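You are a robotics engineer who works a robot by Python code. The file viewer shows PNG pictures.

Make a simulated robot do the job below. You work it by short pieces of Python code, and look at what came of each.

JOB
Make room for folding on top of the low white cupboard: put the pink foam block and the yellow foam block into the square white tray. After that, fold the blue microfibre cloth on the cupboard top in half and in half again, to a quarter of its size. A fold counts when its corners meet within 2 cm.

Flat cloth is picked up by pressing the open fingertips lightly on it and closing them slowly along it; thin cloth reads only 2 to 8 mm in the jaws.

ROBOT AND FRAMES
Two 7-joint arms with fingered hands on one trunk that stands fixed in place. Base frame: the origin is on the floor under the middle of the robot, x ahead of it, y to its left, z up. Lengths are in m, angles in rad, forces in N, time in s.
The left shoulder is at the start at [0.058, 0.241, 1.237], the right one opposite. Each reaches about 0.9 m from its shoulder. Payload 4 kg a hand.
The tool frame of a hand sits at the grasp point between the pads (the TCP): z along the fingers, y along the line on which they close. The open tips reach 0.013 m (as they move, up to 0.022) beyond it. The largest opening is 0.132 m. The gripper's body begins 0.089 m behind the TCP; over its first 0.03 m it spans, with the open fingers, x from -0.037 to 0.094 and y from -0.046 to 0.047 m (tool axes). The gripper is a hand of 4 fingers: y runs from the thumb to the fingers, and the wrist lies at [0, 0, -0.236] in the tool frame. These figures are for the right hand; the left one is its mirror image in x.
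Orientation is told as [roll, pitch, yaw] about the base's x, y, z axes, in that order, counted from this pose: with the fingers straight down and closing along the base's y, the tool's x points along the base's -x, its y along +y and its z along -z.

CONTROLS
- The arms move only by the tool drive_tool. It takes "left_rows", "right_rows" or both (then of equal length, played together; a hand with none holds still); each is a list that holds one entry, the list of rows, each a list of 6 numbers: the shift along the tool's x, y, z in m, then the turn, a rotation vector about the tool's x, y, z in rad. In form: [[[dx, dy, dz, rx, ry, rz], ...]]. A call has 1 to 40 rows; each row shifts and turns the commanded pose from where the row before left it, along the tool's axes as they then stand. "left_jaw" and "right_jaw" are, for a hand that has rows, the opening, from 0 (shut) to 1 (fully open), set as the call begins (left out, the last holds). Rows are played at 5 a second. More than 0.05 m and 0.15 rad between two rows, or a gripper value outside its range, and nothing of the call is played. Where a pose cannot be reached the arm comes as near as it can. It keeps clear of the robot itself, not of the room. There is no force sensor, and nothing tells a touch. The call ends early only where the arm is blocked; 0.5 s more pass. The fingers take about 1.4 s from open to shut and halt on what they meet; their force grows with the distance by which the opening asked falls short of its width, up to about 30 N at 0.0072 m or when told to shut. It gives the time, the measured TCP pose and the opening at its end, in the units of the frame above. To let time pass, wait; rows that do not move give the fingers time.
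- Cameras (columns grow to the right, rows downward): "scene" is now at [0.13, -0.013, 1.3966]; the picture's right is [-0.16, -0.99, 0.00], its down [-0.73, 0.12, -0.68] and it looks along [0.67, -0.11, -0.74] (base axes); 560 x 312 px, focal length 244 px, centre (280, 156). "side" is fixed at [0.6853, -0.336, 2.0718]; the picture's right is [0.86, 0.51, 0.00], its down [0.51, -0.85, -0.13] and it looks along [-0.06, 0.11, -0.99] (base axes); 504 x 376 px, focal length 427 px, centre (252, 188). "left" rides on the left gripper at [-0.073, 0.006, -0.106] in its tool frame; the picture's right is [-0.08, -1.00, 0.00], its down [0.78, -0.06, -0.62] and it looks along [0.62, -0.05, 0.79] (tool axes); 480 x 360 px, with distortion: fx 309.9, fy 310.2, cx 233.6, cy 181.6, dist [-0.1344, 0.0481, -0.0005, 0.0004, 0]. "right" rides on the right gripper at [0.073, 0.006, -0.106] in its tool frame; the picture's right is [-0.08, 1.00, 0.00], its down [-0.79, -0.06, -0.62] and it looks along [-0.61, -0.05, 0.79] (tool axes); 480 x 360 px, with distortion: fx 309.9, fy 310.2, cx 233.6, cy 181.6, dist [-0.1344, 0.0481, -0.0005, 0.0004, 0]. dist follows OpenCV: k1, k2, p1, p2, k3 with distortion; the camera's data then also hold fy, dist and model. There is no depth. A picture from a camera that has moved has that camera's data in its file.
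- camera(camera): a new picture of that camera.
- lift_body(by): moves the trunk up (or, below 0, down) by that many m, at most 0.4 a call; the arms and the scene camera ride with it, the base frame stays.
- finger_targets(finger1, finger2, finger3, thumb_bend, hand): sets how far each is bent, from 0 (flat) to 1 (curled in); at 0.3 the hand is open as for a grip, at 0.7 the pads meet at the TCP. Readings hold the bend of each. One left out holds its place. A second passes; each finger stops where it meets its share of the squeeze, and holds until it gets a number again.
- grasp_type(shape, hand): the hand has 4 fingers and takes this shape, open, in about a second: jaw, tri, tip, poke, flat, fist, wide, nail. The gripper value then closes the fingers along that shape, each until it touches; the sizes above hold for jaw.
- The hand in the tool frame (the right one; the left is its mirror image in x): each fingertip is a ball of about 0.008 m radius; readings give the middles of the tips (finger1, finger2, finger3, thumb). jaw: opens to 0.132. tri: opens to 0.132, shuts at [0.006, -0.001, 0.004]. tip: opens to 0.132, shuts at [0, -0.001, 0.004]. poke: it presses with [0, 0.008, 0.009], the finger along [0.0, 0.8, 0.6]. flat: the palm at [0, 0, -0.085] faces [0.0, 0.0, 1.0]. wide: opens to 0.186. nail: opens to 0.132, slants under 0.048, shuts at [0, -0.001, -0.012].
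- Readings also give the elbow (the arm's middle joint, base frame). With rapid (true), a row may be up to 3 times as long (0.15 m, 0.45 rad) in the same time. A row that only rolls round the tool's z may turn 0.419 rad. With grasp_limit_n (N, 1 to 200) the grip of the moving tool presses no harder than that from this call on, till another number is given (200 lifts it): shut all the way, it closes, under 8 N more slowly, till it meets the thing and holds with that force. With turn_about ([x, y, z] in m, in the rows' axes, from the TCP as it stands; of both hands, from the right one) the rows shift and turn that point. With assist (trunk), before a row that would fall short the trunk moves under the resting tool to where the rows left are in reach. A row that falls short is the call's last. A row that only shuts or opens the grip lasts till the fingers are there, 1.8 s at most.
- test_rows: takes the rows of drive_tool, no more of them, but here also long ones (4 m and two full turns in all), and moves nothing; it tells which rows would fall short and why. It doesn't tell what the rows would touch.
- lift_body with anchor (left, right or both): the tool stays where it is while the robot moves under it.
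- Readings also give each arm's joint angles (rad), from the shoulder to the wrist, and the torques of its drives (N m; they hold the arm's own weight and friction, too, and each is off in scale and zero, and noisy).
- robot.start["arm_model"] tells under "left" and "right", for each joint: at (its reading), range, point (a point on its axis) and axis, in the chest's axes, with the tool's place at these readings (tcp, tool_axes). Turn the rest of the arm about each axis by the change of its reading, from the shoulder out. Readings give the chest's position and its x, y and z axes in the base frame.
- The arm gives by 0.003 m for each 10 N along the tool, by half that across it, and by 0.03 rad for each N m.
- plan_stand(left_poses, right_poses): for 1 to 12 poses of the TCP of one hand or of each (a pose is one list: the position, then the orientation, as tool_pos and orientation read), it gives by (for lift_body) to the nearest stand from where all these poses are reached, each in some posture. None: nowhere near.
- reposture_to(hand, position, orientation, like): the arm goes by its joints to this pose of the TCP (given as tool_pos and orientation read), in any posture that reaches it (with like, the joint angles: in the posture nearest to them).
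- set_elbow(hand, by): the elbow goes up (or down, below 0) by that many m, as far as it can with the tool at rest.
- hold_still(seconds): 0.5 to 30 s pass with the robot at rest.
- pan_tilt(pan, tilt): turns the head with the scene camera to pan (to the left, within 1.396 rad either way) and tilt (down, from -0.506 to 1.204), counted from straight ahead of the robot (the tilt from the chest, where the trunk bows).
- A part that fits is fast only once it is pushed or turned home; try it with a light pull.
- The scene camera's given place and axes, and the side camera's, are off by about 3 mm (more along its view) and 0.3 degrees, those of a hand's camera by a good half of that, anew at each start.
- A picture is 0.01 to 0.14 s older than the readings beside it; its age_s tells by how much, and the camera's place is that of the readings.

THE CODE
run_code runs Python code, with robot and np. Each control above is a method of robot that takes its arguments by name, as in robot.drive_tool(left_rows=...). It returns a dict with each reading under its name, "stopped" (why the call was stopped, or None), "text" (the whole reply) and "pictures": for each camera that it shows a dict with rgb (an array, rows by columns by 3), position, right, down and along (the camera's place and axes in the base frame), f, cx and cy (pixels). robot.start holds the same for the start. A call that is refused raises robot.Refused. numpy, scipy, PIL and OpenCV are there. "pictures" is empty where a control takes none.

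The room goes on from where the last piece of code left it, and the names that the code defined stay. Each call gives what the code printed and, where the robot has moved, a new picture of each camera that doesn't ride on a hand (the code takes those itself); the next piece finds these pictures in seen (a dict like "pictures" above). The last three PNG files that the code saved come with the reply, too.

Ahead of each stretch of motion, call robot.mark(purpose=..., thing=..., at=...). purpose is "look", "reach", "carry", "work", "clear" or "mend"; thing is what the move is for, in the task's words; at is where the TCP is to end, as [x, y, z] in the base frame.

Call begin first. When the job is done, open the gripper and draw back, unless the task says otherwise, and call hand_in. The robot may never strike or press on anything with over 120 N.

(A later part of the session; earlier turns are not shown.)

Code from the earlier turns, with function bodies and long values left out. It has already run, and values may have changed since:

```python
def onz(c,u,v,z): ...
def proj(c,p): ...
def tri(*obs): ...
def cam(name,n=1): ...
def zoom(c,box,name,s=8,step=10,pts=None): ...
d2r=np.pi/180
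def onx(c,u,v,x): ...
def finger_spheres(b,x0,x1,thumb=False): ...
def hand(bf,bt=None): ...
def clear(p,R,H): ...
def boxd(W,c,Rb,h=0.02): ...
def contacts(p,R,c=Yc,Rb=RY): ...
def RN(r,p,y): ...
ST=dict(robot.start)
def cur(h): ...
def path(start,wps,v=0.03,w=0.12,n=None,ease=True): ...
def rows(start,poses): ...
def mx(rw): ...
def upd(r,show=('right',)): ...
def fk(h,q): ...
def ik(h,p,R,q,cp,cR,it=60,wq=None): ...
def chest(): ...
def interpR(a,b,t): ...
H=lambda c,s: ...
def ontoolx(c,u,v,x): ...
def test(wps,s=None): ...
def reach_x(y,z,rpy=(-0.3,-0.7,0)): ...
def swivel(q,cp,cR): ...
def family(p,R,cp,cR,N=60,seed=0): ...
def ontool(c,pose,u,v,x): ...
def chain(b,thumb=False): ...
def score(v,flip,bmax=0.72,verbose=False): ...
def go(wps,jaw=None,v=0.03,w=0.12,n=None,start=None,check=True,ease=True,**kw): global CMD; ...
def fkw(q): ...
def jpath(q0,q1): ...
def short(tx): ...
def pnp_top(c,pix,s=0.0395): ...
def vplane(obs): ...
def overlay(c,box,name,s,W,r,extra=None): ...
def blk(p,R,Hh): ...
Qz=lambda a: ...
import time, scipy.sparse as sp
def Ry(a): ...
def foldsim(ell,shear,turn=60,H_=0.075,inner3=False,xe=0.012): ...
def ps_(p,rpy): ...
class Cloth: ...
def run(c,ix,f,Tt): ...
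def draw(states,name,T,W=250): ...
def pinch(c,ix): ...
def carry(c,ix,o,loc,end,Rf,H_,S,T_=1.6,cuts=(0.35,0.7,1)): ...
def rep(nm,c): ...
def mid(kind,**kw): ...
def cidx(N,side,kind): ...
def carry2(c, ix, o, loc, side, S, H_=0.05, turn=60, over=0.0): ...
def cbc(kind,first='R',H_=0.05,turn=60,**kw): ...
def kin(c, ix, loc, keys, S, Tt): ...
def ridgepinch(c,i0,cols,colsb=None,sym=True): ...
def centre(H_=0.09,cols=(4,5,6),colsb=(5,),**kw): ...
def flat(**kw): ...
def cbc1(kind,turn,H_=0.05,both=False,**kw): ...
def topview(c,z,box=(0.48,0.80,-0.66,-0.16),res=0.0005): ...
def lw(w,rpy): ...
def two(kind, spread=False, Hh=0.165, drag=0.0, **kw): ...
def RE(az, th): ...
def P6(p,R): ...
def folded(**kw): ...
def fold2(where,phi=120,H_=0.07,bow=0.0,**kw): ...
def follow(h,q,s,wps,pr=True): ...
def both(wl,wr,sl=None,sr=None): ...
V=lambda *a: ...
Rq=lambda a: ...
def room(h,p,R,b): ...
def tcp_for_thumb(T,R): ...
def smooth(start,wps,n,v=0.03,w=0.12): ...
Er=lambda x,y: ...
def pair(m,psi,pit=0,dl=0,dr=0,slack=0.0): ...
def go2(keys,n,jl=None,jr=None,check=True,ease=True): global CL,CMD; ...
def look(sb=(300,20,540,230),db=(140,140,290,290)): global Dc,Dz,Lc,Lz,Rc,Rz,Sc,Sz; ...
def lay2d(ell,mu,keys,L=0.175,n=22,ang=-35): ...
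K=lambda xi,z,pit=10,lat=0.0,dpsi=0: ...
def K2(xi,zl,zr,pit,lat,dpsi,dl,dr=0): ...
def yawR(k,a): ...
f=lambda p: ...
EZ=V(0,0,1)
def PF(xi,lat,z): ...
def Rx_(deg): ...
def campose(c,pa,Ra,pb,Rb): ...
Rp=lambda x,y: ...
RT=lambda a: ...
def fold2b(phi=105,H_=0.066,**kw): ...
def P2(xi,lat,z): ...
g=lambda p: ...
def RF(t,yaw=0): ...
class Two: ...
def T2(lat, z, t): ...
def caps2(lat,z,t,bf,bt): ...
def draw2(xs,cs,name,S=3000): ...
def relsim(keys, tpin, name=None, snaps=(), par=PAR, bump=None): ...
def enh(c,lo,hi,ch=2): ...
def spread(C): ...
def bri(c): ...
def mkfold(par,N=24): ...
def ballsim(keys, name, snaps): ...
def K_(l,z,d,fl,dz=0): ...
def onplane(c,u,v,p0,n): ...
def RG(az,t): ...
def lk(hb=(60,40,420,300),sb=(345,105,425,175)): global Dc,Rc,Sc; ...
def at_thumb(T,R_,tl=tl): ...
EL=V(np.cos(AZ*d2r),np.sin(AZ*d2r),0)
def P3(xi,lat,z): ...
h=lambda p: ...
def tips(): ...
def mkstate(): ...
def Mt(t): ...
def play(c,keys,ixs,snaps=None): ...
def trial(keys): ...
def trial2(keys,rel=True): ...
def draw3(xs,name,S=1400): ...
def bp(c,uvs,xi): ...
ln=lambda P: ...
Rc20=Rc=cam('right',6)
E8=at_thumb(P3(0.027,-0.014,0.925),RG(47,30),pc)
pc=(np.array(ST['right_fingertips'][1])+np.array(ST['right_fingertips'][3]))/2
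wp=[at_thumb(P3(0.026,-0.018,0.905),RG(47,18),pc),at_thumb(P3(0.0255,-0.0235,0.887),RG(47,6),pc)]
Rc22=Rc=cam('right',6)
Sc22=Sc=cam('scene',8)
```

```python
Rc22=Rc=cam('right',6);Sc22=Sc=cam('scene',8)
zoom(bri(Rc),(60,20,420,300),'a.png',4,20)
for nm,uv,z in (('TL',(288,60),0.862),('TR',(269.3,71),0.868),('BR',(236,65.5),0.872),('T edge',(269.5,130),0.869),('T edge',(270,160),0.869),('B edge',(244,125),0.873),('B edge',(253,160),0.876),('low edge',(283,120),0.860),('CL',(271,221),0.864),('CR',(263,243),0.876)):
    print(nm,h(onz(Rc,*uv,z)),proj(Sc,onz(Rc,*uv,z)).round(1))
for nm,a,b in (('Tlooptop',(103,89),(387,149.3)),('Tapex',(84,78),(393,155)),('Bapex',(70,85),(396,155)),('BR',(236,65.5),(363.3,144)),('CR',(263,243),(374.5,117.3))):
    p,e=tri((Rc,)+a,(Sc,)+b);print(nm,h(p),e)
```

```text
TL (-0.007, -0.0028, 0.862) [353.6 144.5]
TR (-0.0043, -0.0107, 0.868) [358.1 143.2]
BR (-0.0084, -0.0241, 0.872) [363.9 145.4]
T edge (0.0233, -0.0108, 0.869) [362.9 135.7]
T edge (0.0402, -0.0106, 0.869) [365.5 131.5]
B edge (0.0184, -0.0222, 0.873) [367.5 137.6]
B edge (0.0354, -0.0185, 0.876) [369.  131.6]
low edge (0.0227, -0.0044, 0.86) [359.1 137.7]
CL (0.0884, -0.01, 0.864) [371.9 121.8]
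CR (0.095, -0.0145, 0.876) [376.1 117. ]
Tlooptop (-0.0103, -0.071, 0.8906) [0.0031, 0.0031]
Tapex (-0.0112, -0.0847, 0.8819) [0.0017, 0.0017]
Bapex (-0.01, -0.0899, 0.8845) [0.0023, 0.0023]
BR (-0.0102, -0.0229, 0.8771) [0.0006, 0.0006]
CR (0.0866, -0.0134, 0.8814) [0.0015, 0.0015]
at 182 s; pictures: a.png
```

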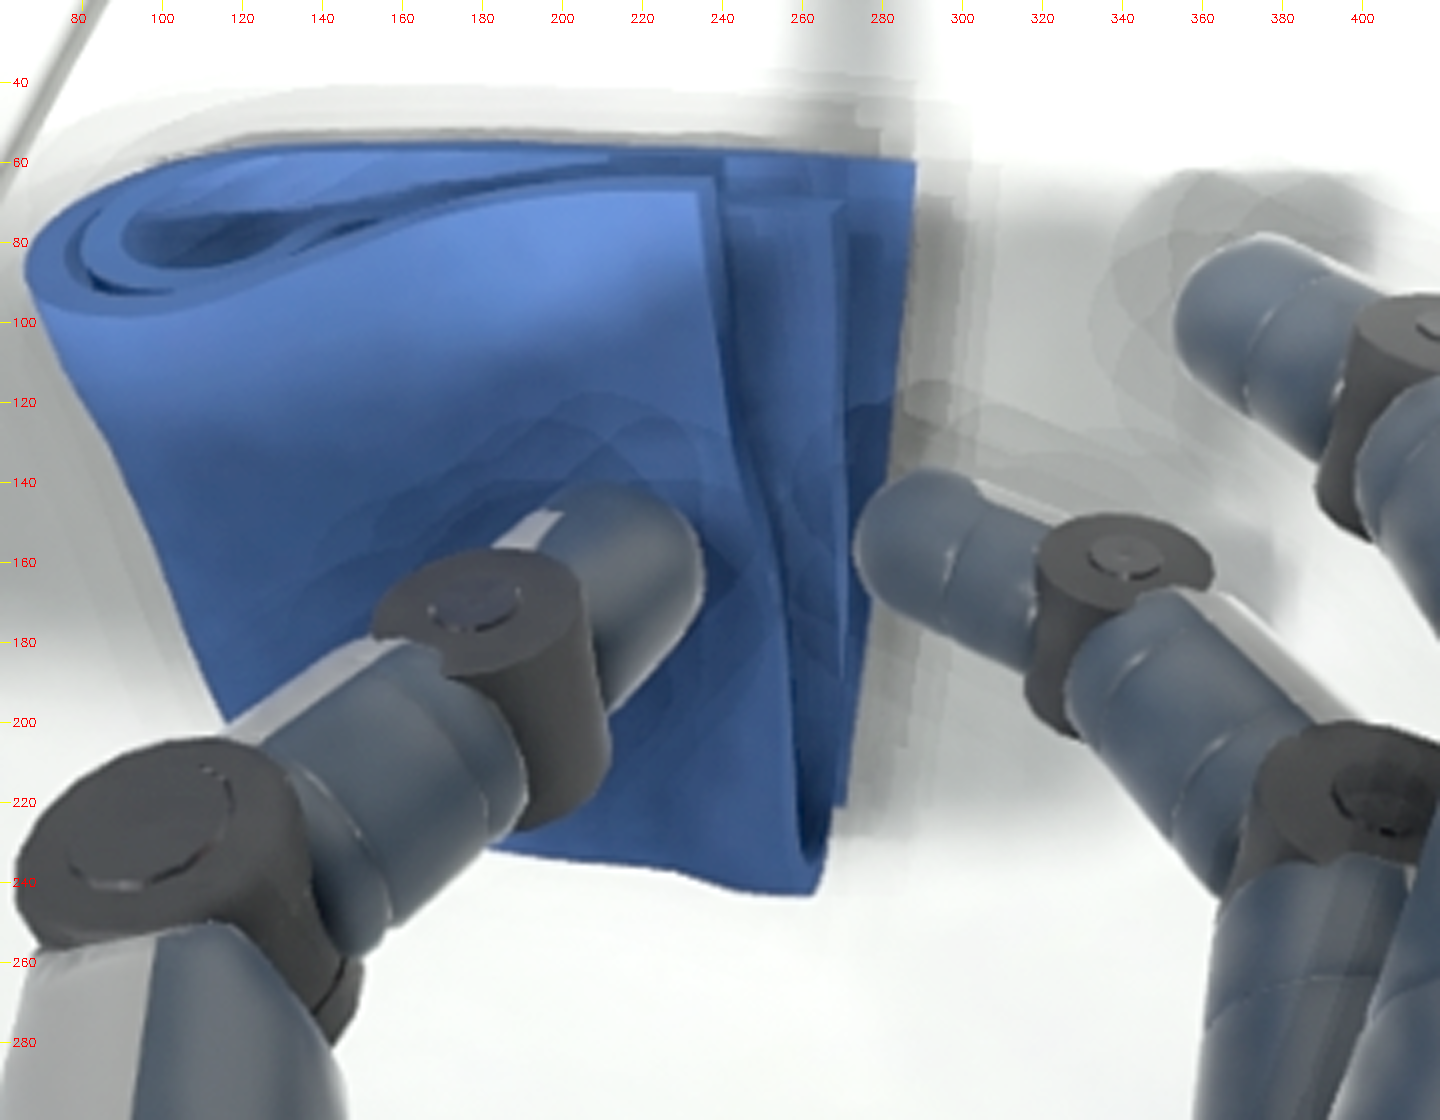

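```python
p,R=cur('right');tl=V(-0.0003,-0.0099,0.0037)
ps=[at_thumb(P3(0.0262,-0.0342,0.8805),R,tl),at_thumb(P3(0.026,-0.0345,0.8764),R,tl)]
robot.mark(purpose='mend',thing='blue microfibre cloth',at=[float(a) for a in ps[-1][0]])
r=upd(robot.drive_tool(right_rows=[rows((p,R),ps)]));CMD=ps[-1]
print(tips())
Rc23=Rc=cam('right',6);Sc23=Sc=cam('scene',8);P23=cur('right')
zoom(bri(Rc),(60,20,420,300),'a.png',4,20);zoom(enh(Sc,30,170),(345,115,410,170),'b.png',18,5);zoom(enh(Rc,30,160),(225,60,330,200),'c.png',8,5)
```

```text
t 182.9 stopped None
right [0.605, -0.2716, 0.8794] [ -6.1  -0.1 -42.6] gap 0.053 bend [0.42, 0.5, 0.42, 0.7] 
  q [2.697, 0.468, 0.461, 1.695, -0.857, -1.058, -0.223] elbow [0.3791, -0.3837, 1.2825] 
  tq [14.83, -2.58, 3.25, -4.37, 0.03, 0.01, -0.14]
[(0.0016, 0.0294, 0.8675), (0.0247, 0.0165, 0.8689), (0.0484, 0.0297, 0.8682), (0.0259, -0.034, 0.8761)]
at 183 s; pictures: scene, side, a.png, b.png, c.png
```

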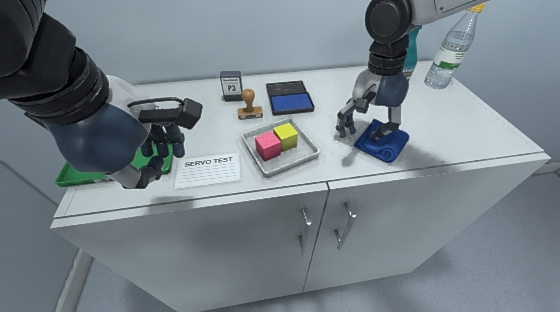

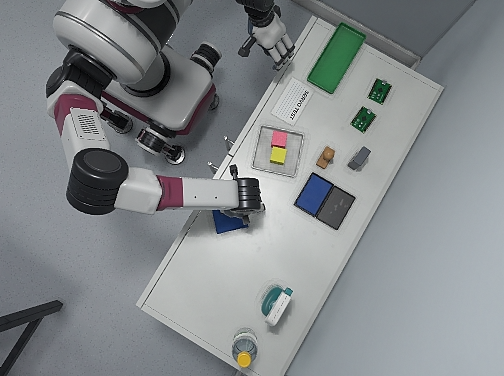

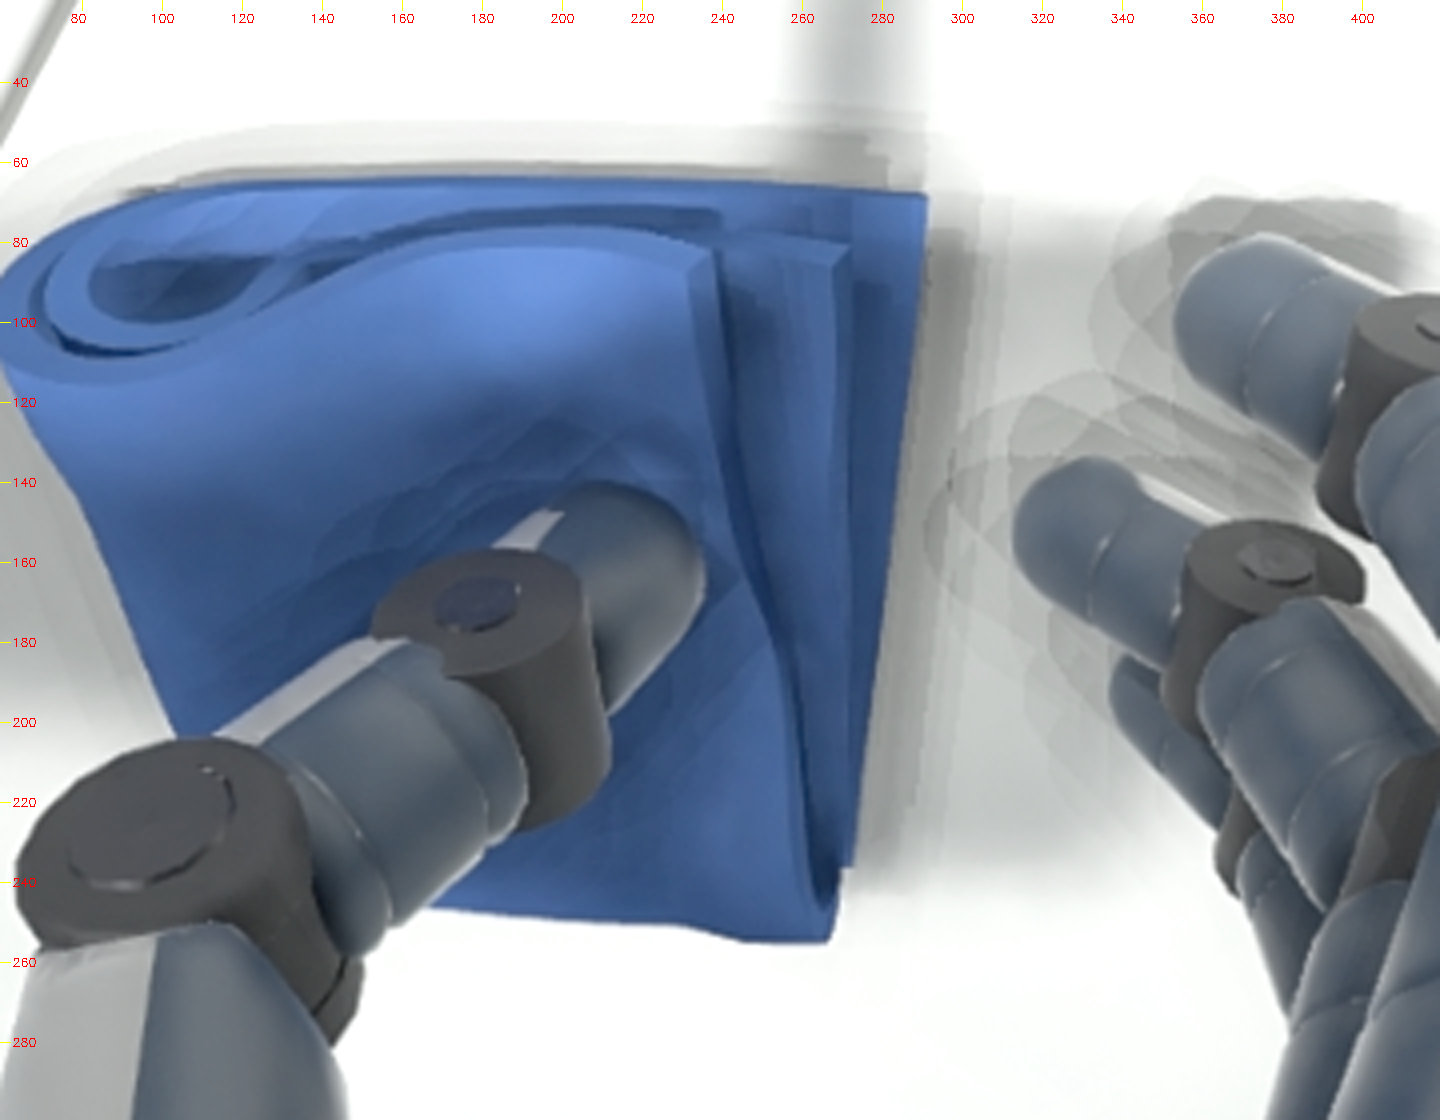

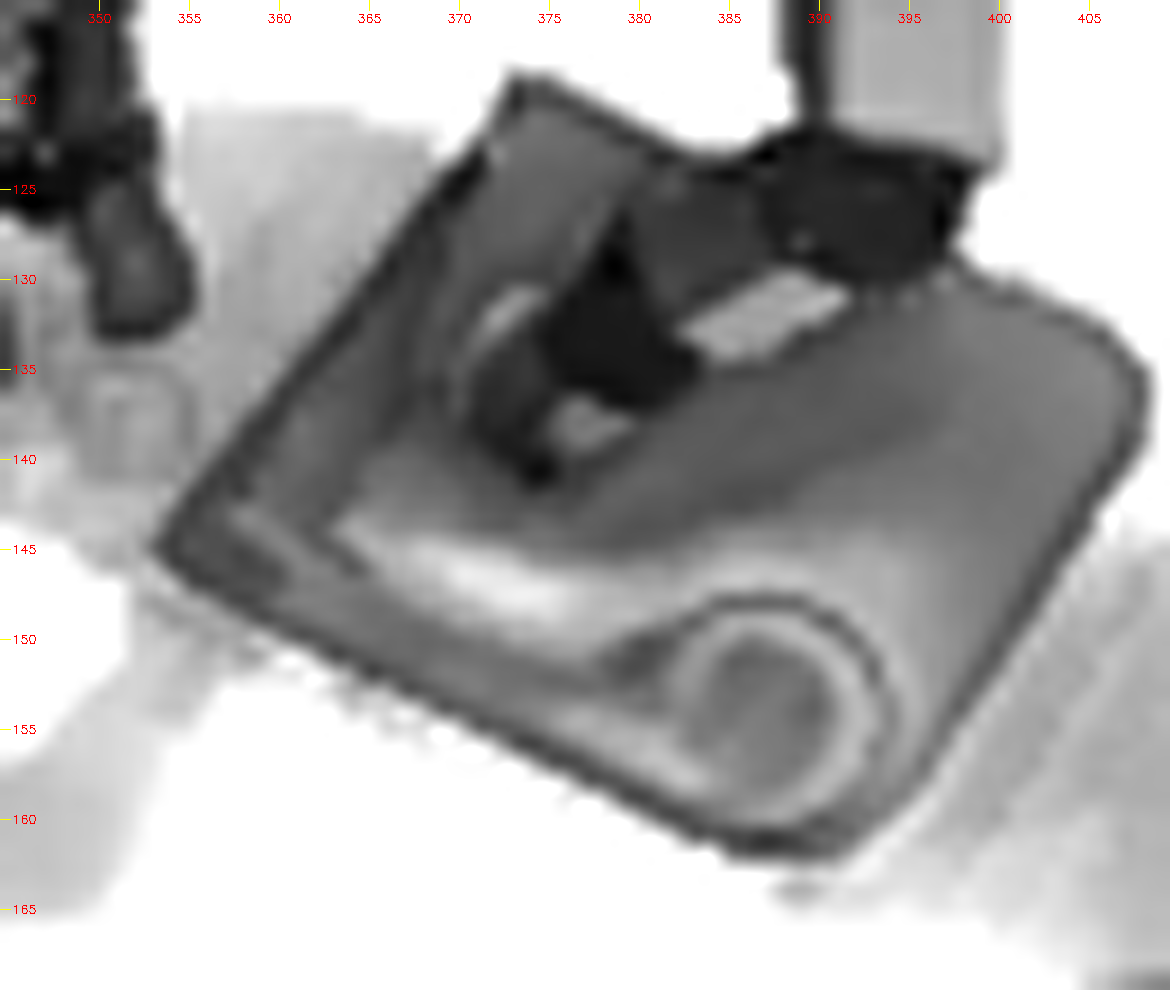

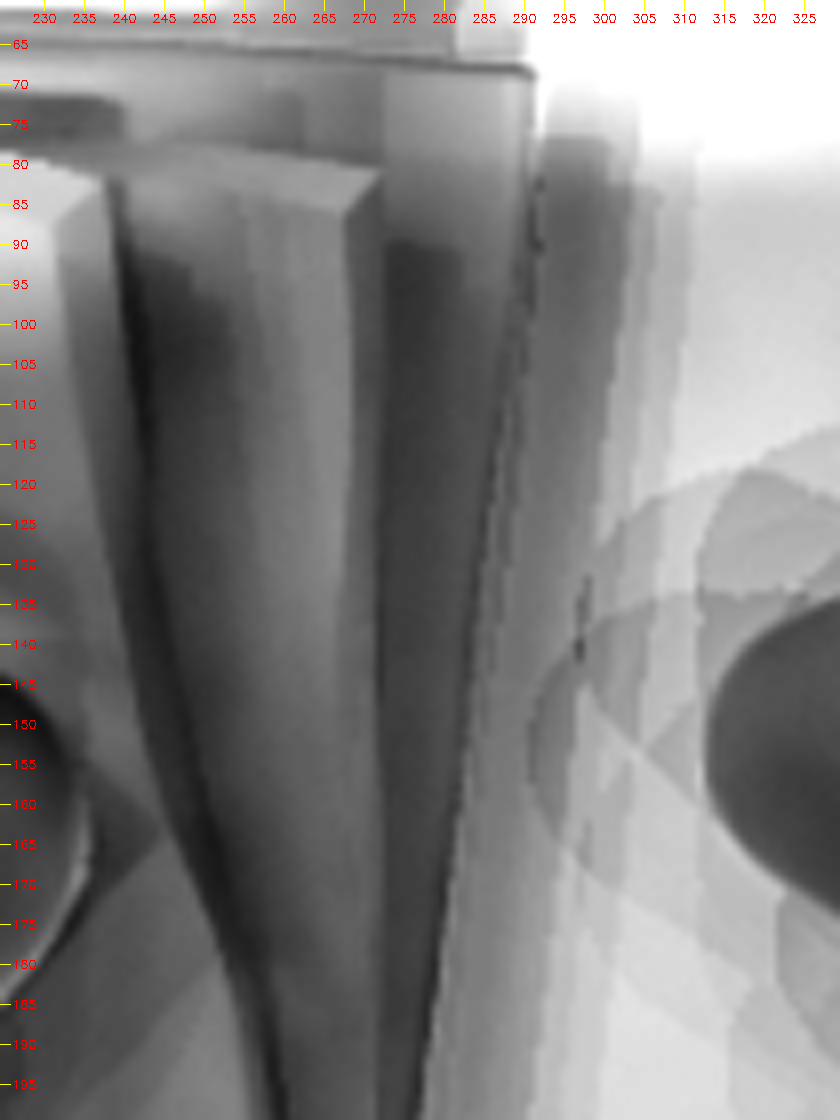

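```python
r=upd(robot.finger_targets(finger1=0.42,finger2=0.635,finger3=0.42,thumb_bend=0.70,hand='right'))
print(tips())
Rc24=Rc=cam('right',6);Sc=cam('scene',8)
zoom(bri(Rc),(180,50,360,260),'a.png',6,10);zoom(enh(Sc,30,170),(345,115,410,170),'b.png',18,5)
```

```text
t 184.0 stopped None
right [0.6051, -0.2717, 0.8794] [ -6.1  -0.1 -42.6] gap 0.053 bend [0.42, 0.62, 0.42, 0.7] 
  q [2.697, 0.468, 0.461, 1.695, -0.857, -1.059, -0.225] elbow [0.3791, -0.3837, 1.2825] 
  tq [15.13, -1.8, 3.28, -4.15, 0.06, -0.06, -0.1]
[(0.0018, 0.0294, 0.8675), (0.0257, -0.0028, 0.8712), (0.0486, 0.0297, 0.8682), (0.0261, -0.034, 0.8761)]
at 184 s; pictures: scene, side, a.png, b.png
```

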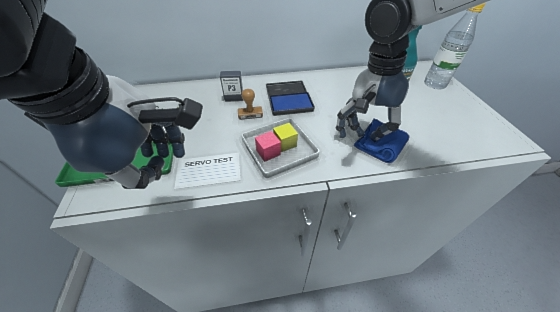

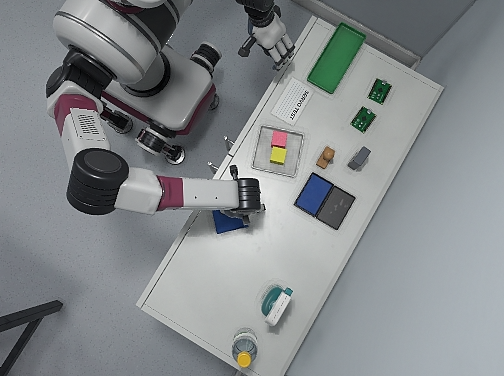

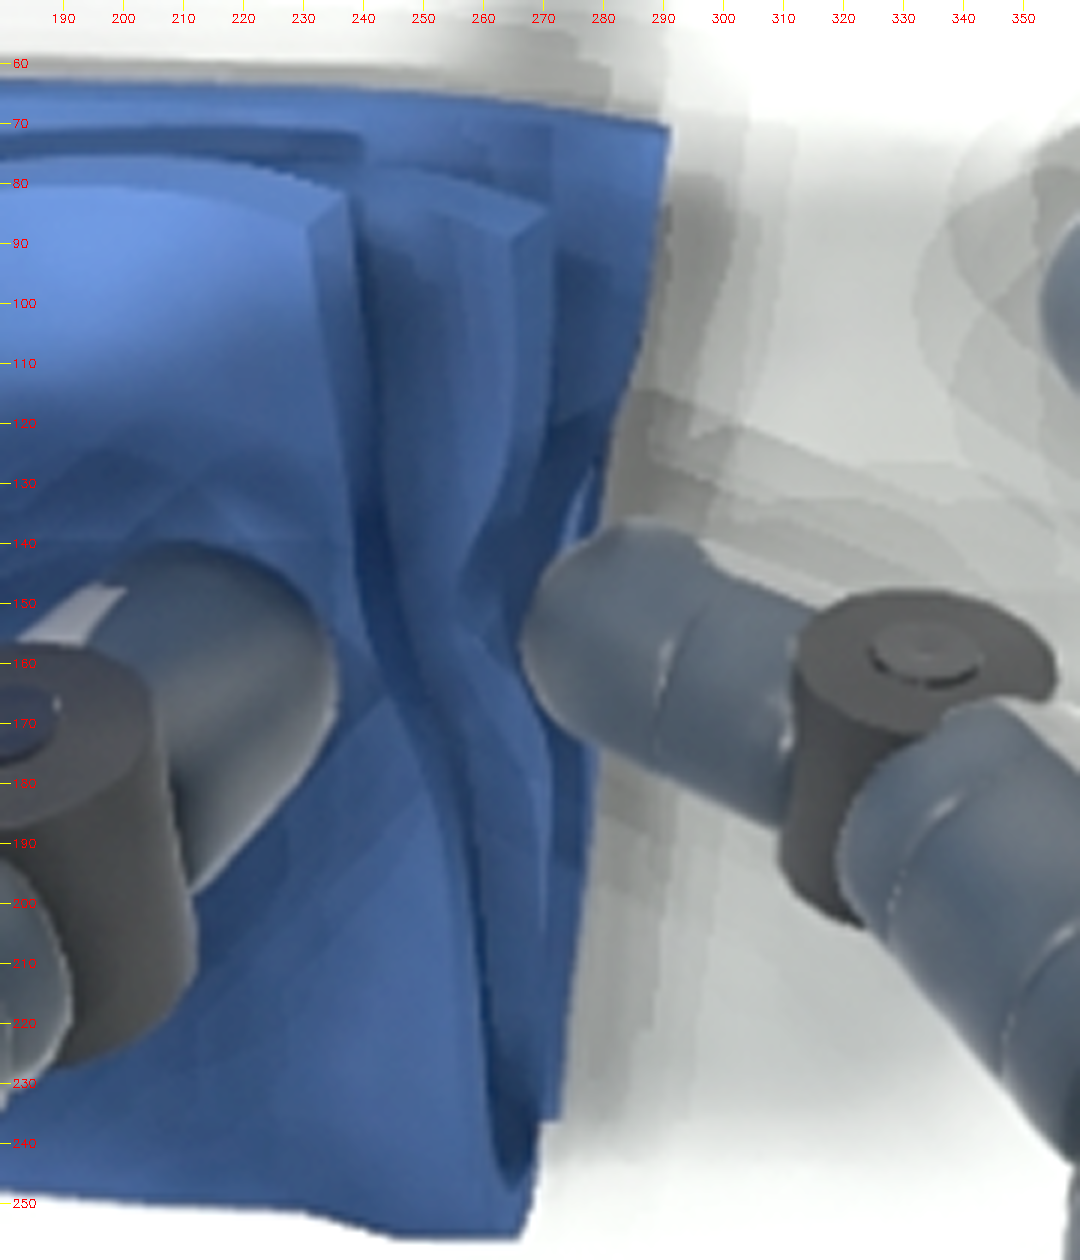

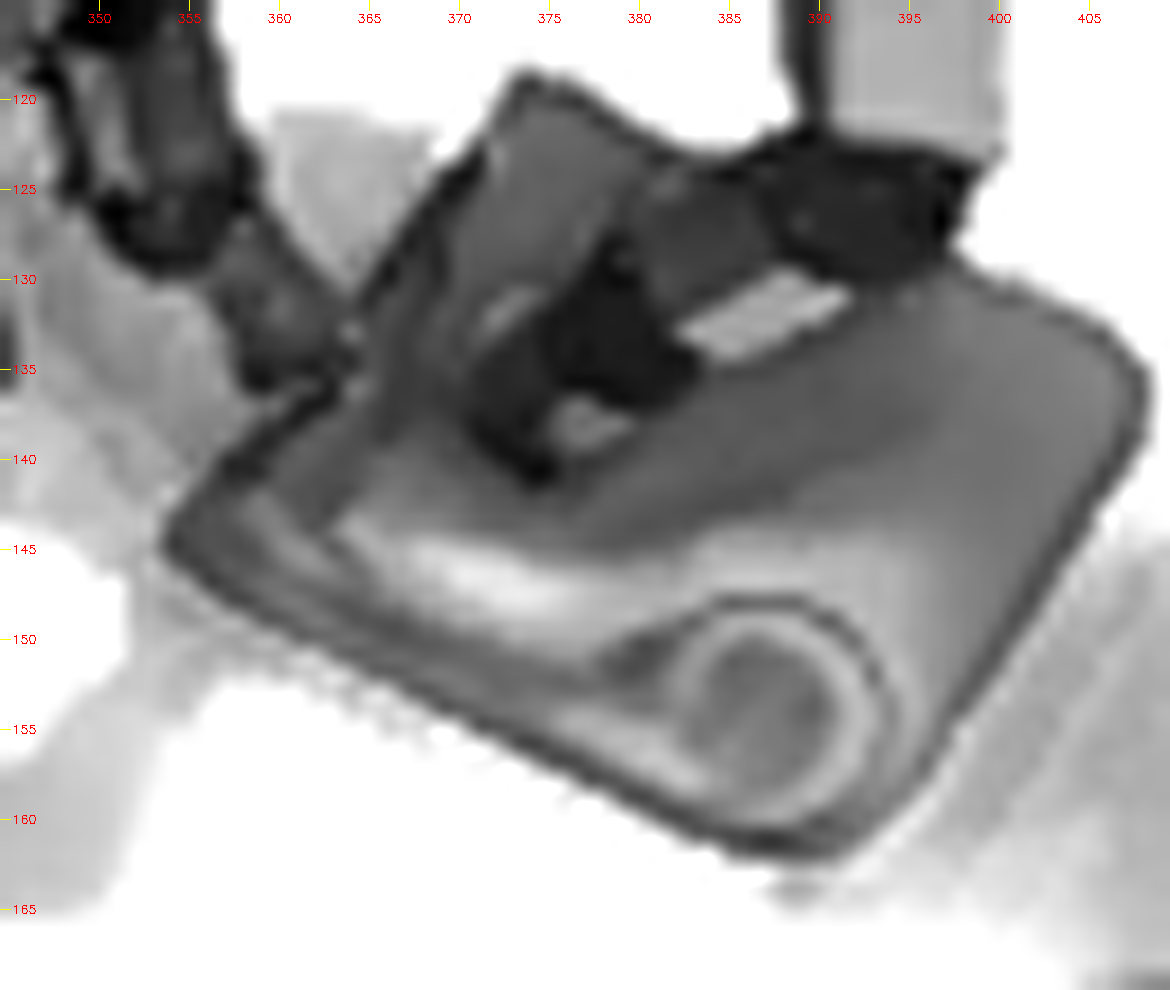

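```python
Rc=cam('right',14)
zoom(enh(Rc,35,135),(232,105,302,200),'a.png',13,5)
zoom(enh(Rc23,35,135),(232,105,302,200),'b.png',13,5)
p,R=cur('right');F=p+R@np.array(ST['right_fingertips'][1])
print('finger centre px',proj(Rc,F),[ (a,proj(Rc,F-EL*0.008*np.cos(a*d2r)+EZ*0.008*np.sin(a*d2r)).round(1)) for a in (-60,-30,0,30)])
for l,z in ((-0.0045,0.857),(-0.0045,0.861),(-0.008,0.864),(-0.011,0.871),(-0.013,0.875)): print(l,z,proj(Rc,P3(0.026,l,z)).round(1))
```

```text
finger centre px [289.29016348 152.89597537] [(-60, array([279.7, 144.4])), (-30, array([273. , 147.9])), (0, array([270.5, 152.9])), (30, array([272.9, 158.1]))]
-0.0045 0.857 [284.5 136.7]
-0.0045 0.861 [284.7 141.1]
-0.008 0.864 [277.  144.6]
-0.011 0.871 [270.1 153.2]
-0.013 0.875 [265.2 158.4]
at 184 s; pictures: a.png, b.png
```

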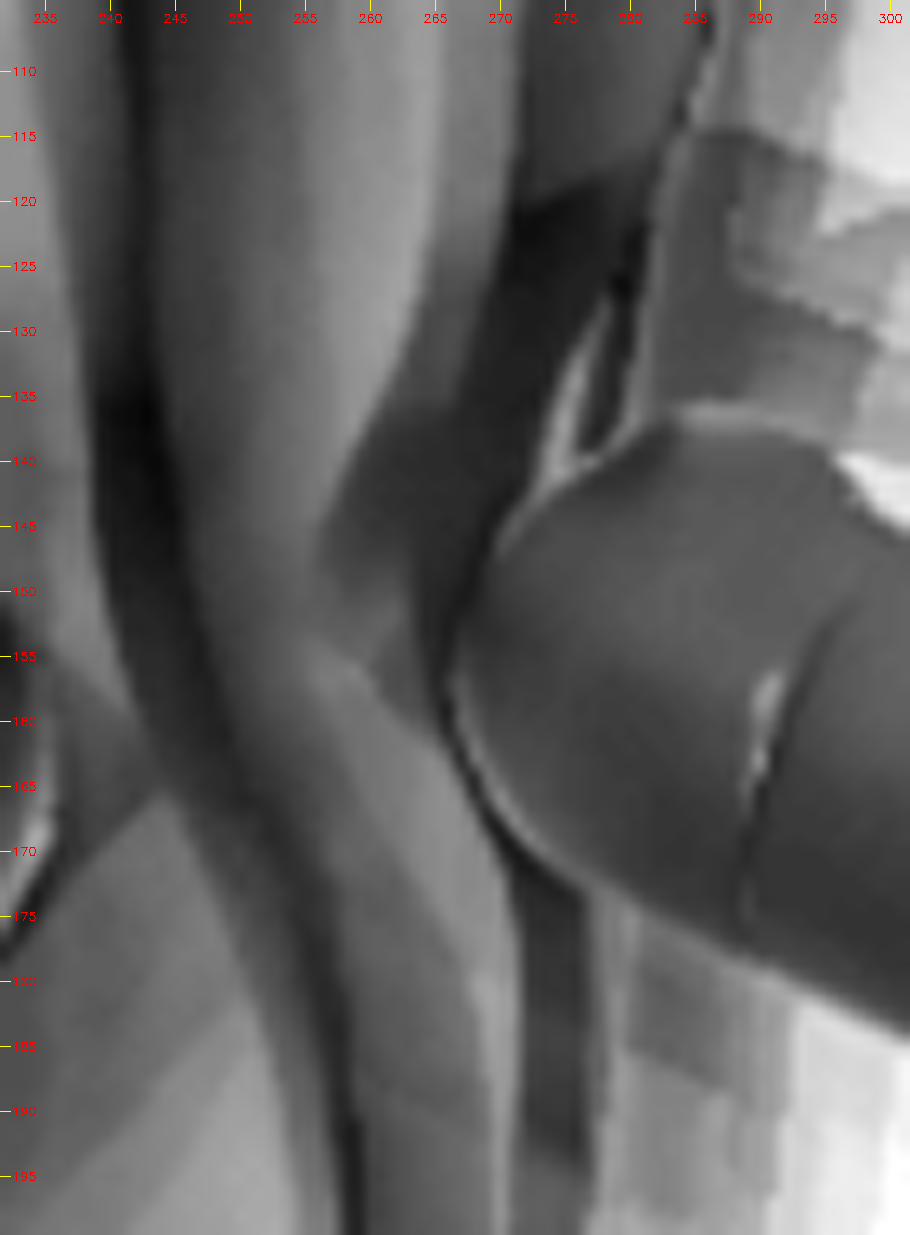

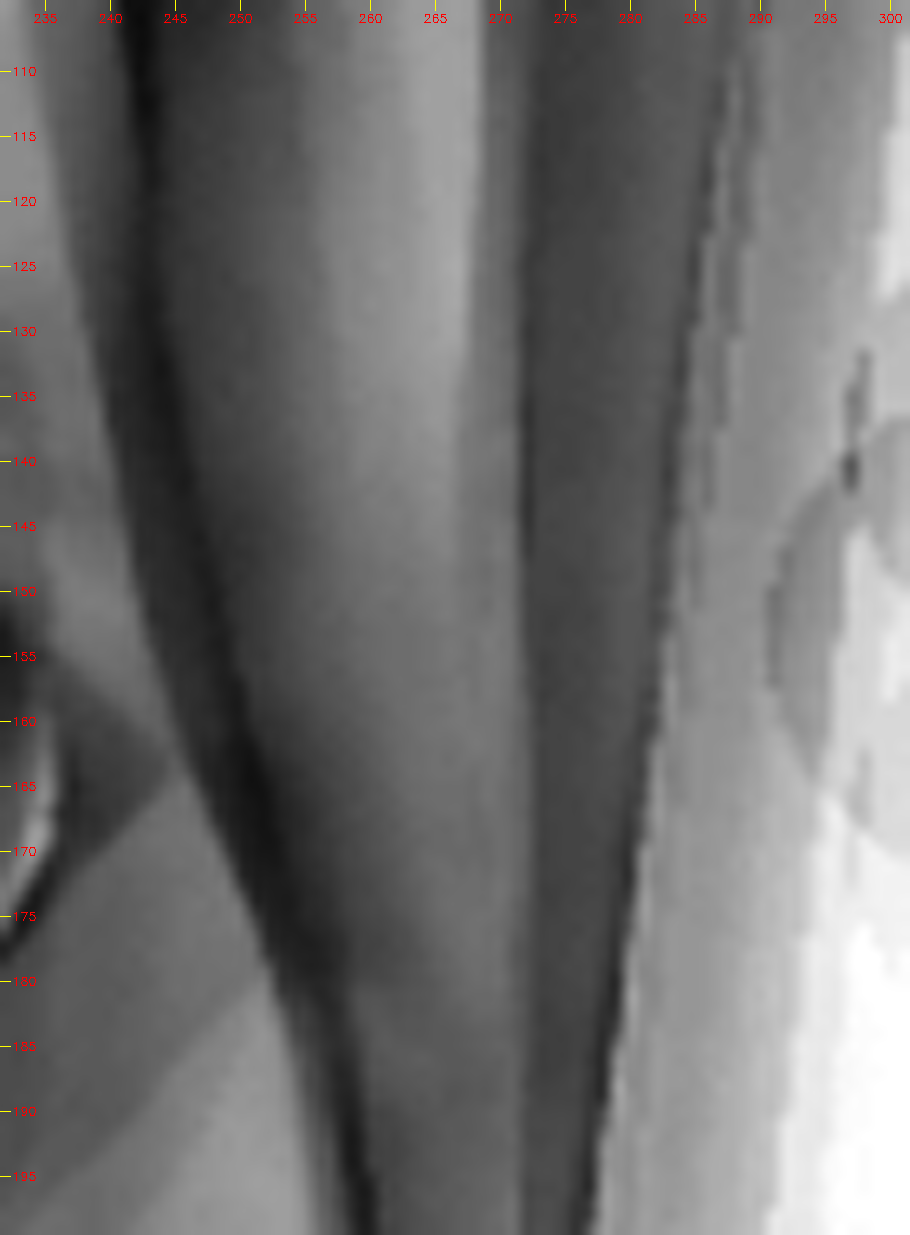

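```python
p,R=cur('right');tl=np.array(ST['right_fingertips'][3]);Tc=p+R@tl
ps=[at_thumb(Tc,RG(47.4,6.1-13*u),tl) for u in (0.45,1)]
robot.mark(purpose='mend',thing='blue microfibre cloth',at=[float(a) for a in ps[-1][0]])
r=upd(robot.drive_tool(right_rows=[rows((p,R),ps)]));CMD=ps[-1]
print(tips())
Rc25=Rc=cam('right',10);Sc=cam('scene',8)
zoom(bri(Rc),(180,50,360,260),'a.png',6,10);zoom(enh(Sc,30,170),(345,115,410,170),'b.png',18,5);zoom(enh(Rc,35,135),(232,105,312,200),'c.png',11,5)
```

```text
t 185.0 stopped None
right [0.6045, -0.2717, 0.8801] [  7.    0.1 -42.6] gap 0.053 bend [0.42, 0.63, 0.42, 0.7] 
  q [2.777, 0.625, 0.433, 1.836, -0.92, -0.859, -0.229] elbow [0.3482, -0.4336, 1.2759] 
  tq [13.52, -3.41, 4.34, -3.8, 0.15, 0.2, -0.08]
[(0.0013, 0.0303, 0.8806), (0.0245, -0.0033, 0.8767), (0.0481, 0.0304, 0.8811), (0.0256, -0.0334, 0.8745)]
at 185 s; pictures: scene, side, a.png, b.png, c.png
```

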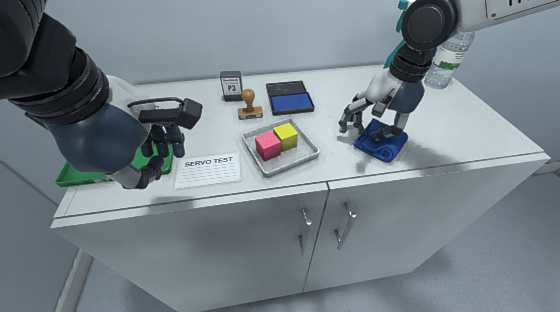

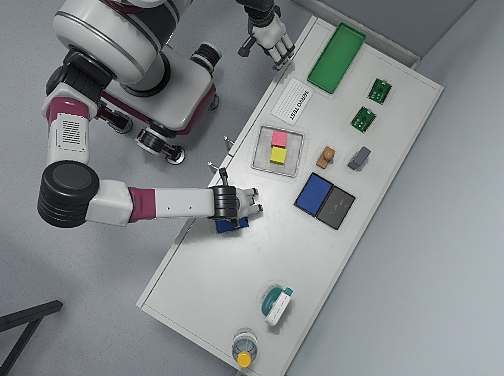

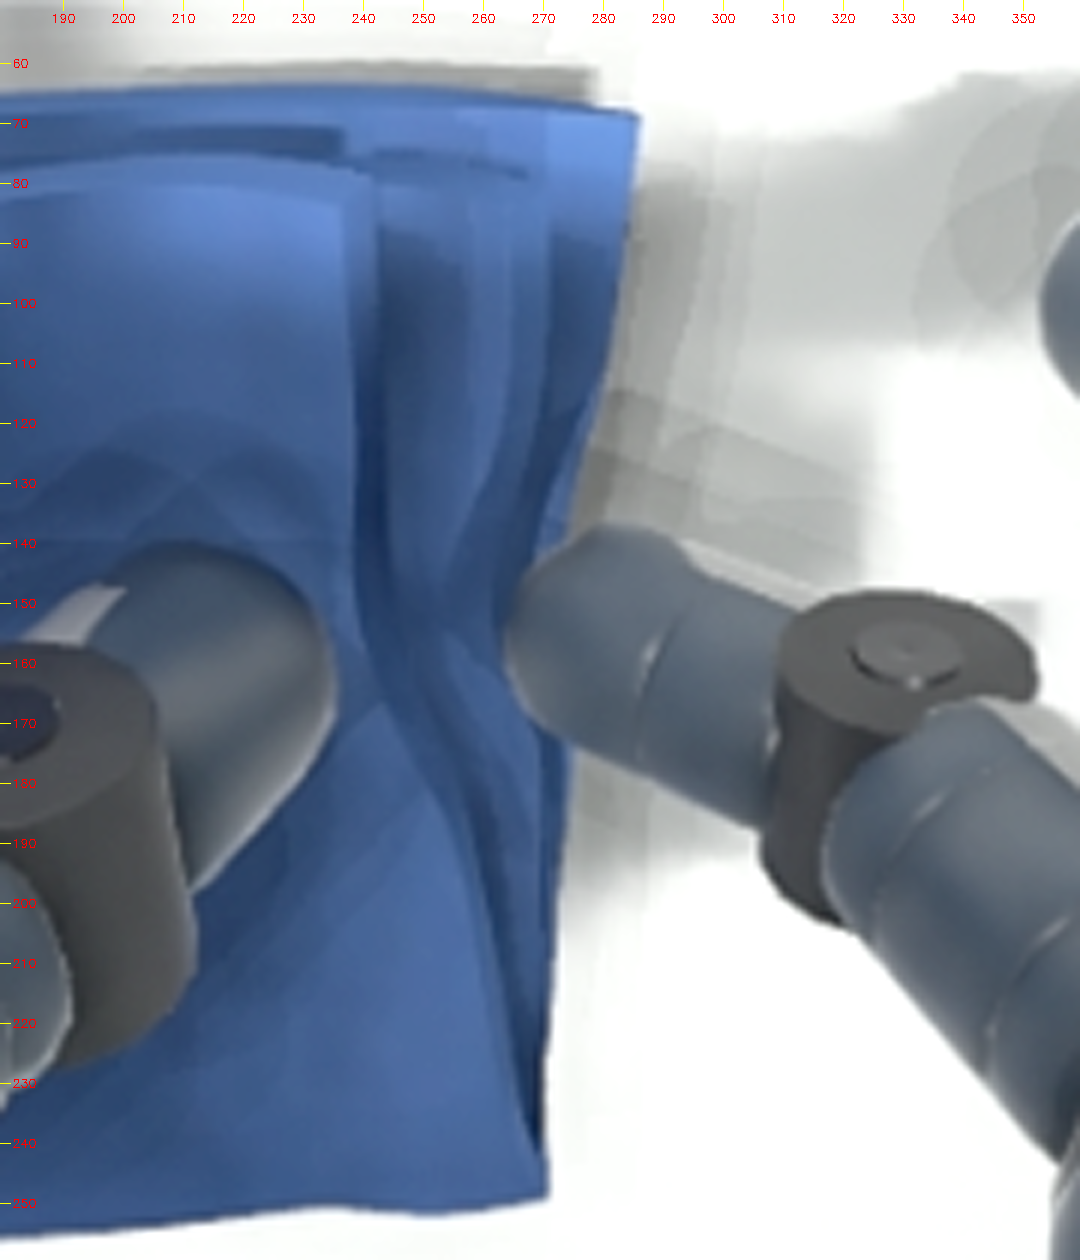

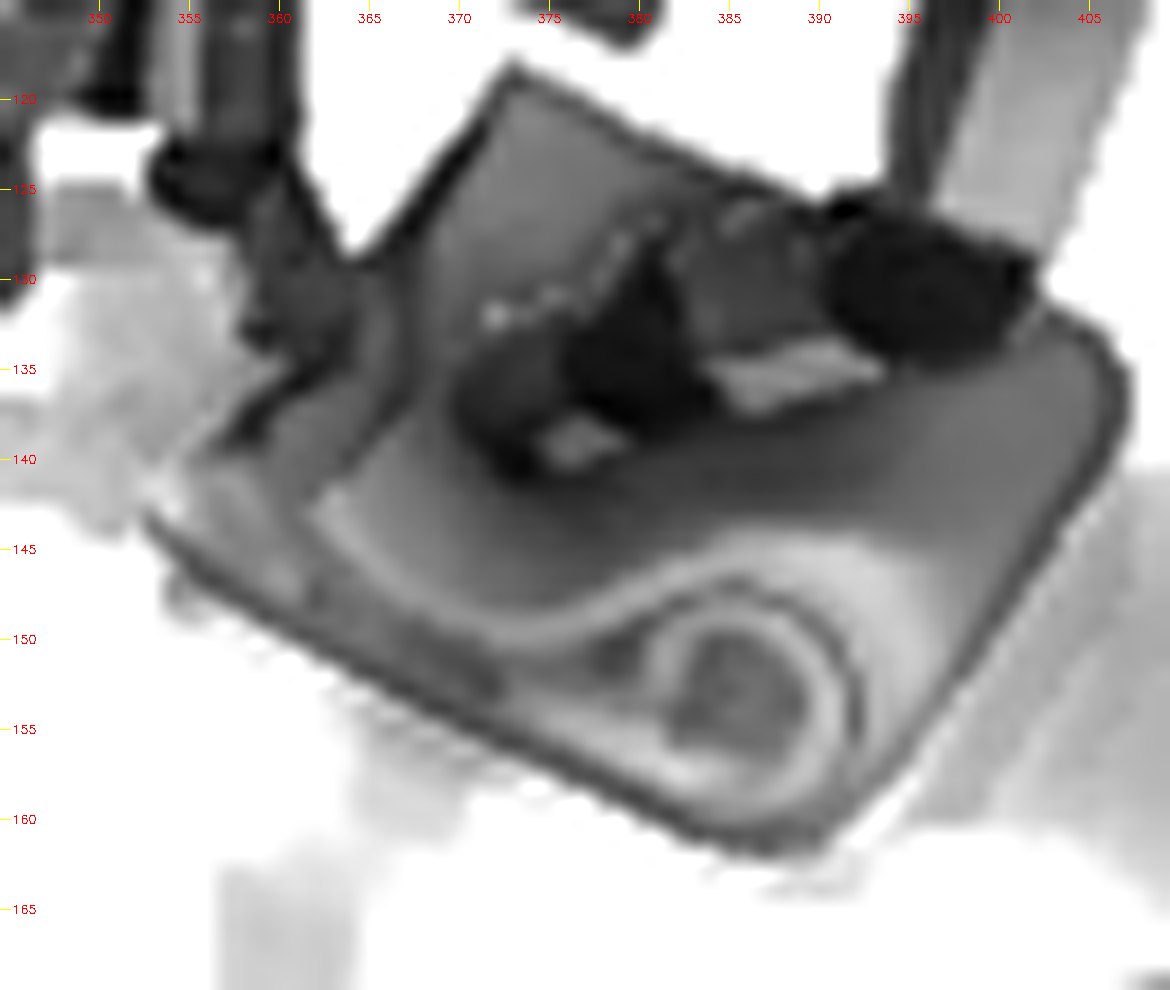

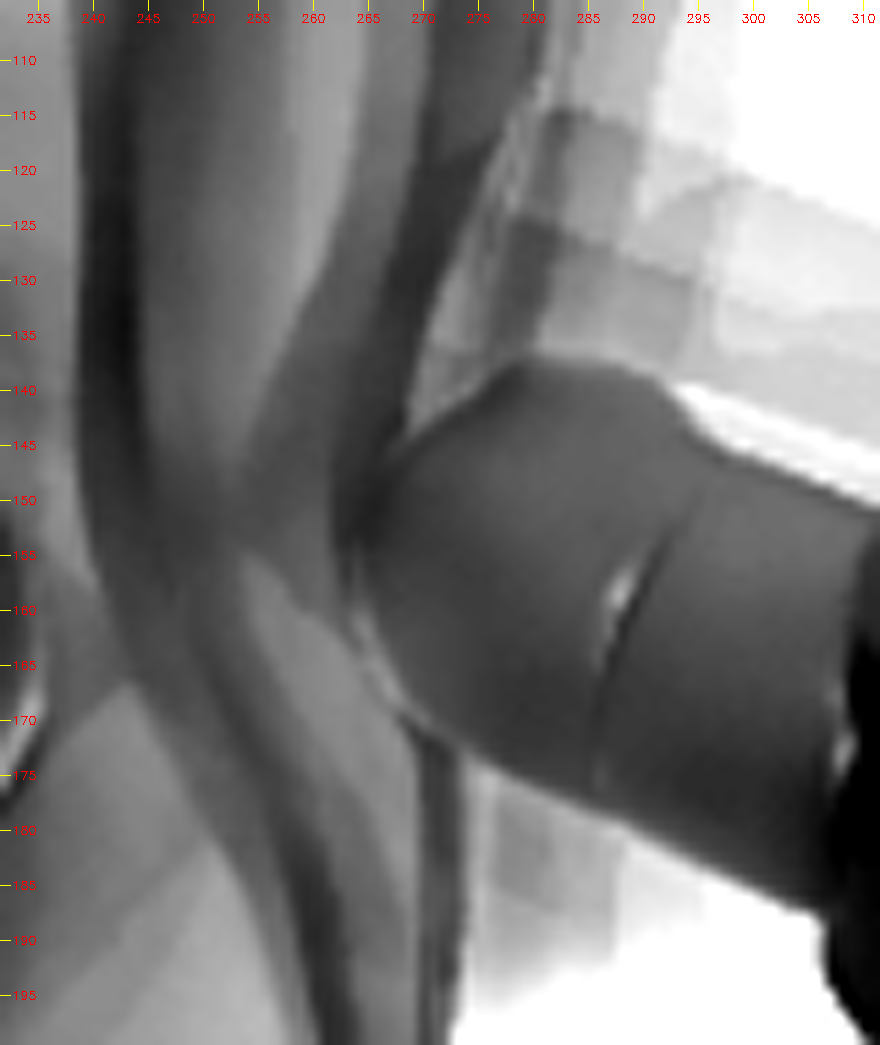

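```python
r=upd(robot.finger_targets(finger1=0.42,finger2=0.565,finger3=0.42,thumb_bend=0.70,hand='right'))
p,R=cur('right');tl=np.array(ST['right_fingertips'][3]);Tc=p+R@tl
ps=[at_thumb(Tc,RG(47.4,0.3),tl)]
r=upd(robot.drive_tool(right_rows=[rows((p,R),ps)]));CMD=ps[-1]
print(tips())
Rc26=Rc=cam('right',10);Sc=cam('scene',8)
zoom(bri(Rc),(180,50,360,260),'a.png',6,10);zoom(enh(Sc,30,170),(345,115,410,170),'b.png',18,5);zoom(enh(Rc,35,135),(232,105,312,200),'c.png',11,5)
```

```text
t 185.9 stopped None
right [0.6046, -0.272, 0.8802] [  6.9   0.2 -42.6] gap 0.0531 bend [0.42, 0.57, 0.42, 0.7] 
  q [2.775, 0.625, 0.435, 1.834, -0.916, -0.86, -0.23] elbow [0.3482, -0.4336, 1.2759] 
  tq [13.77, -4.1, 4.06, -3.83, 0.07, 0.19, -0.07]
t 186.6 stopped None
right [0.6039, -0.2734, 0.8798] [ -0.1   0.2 -42.7] gap 0.0528 bend [0.42, 0.56, 0.42, 0.7] 
  q [2.738, 0.536, 0.447, 1.761, -0.876, -0.967, -0.23] elbow [0.3678, -0.4041, 1.2834] 
  tq [14.66, -3.38, 3.37, -4.11, -0.03, 0.12, -0.07]
[(0.0021, 0.0283, 0.8736), (0.0248, 0.0052, 0.8733), (0.0489, 0.0285, 0.874), (0.0256, -0.0341, 0.8756)]
at 187 s; pictures: scene, side, a.png, b.png, c.png
```

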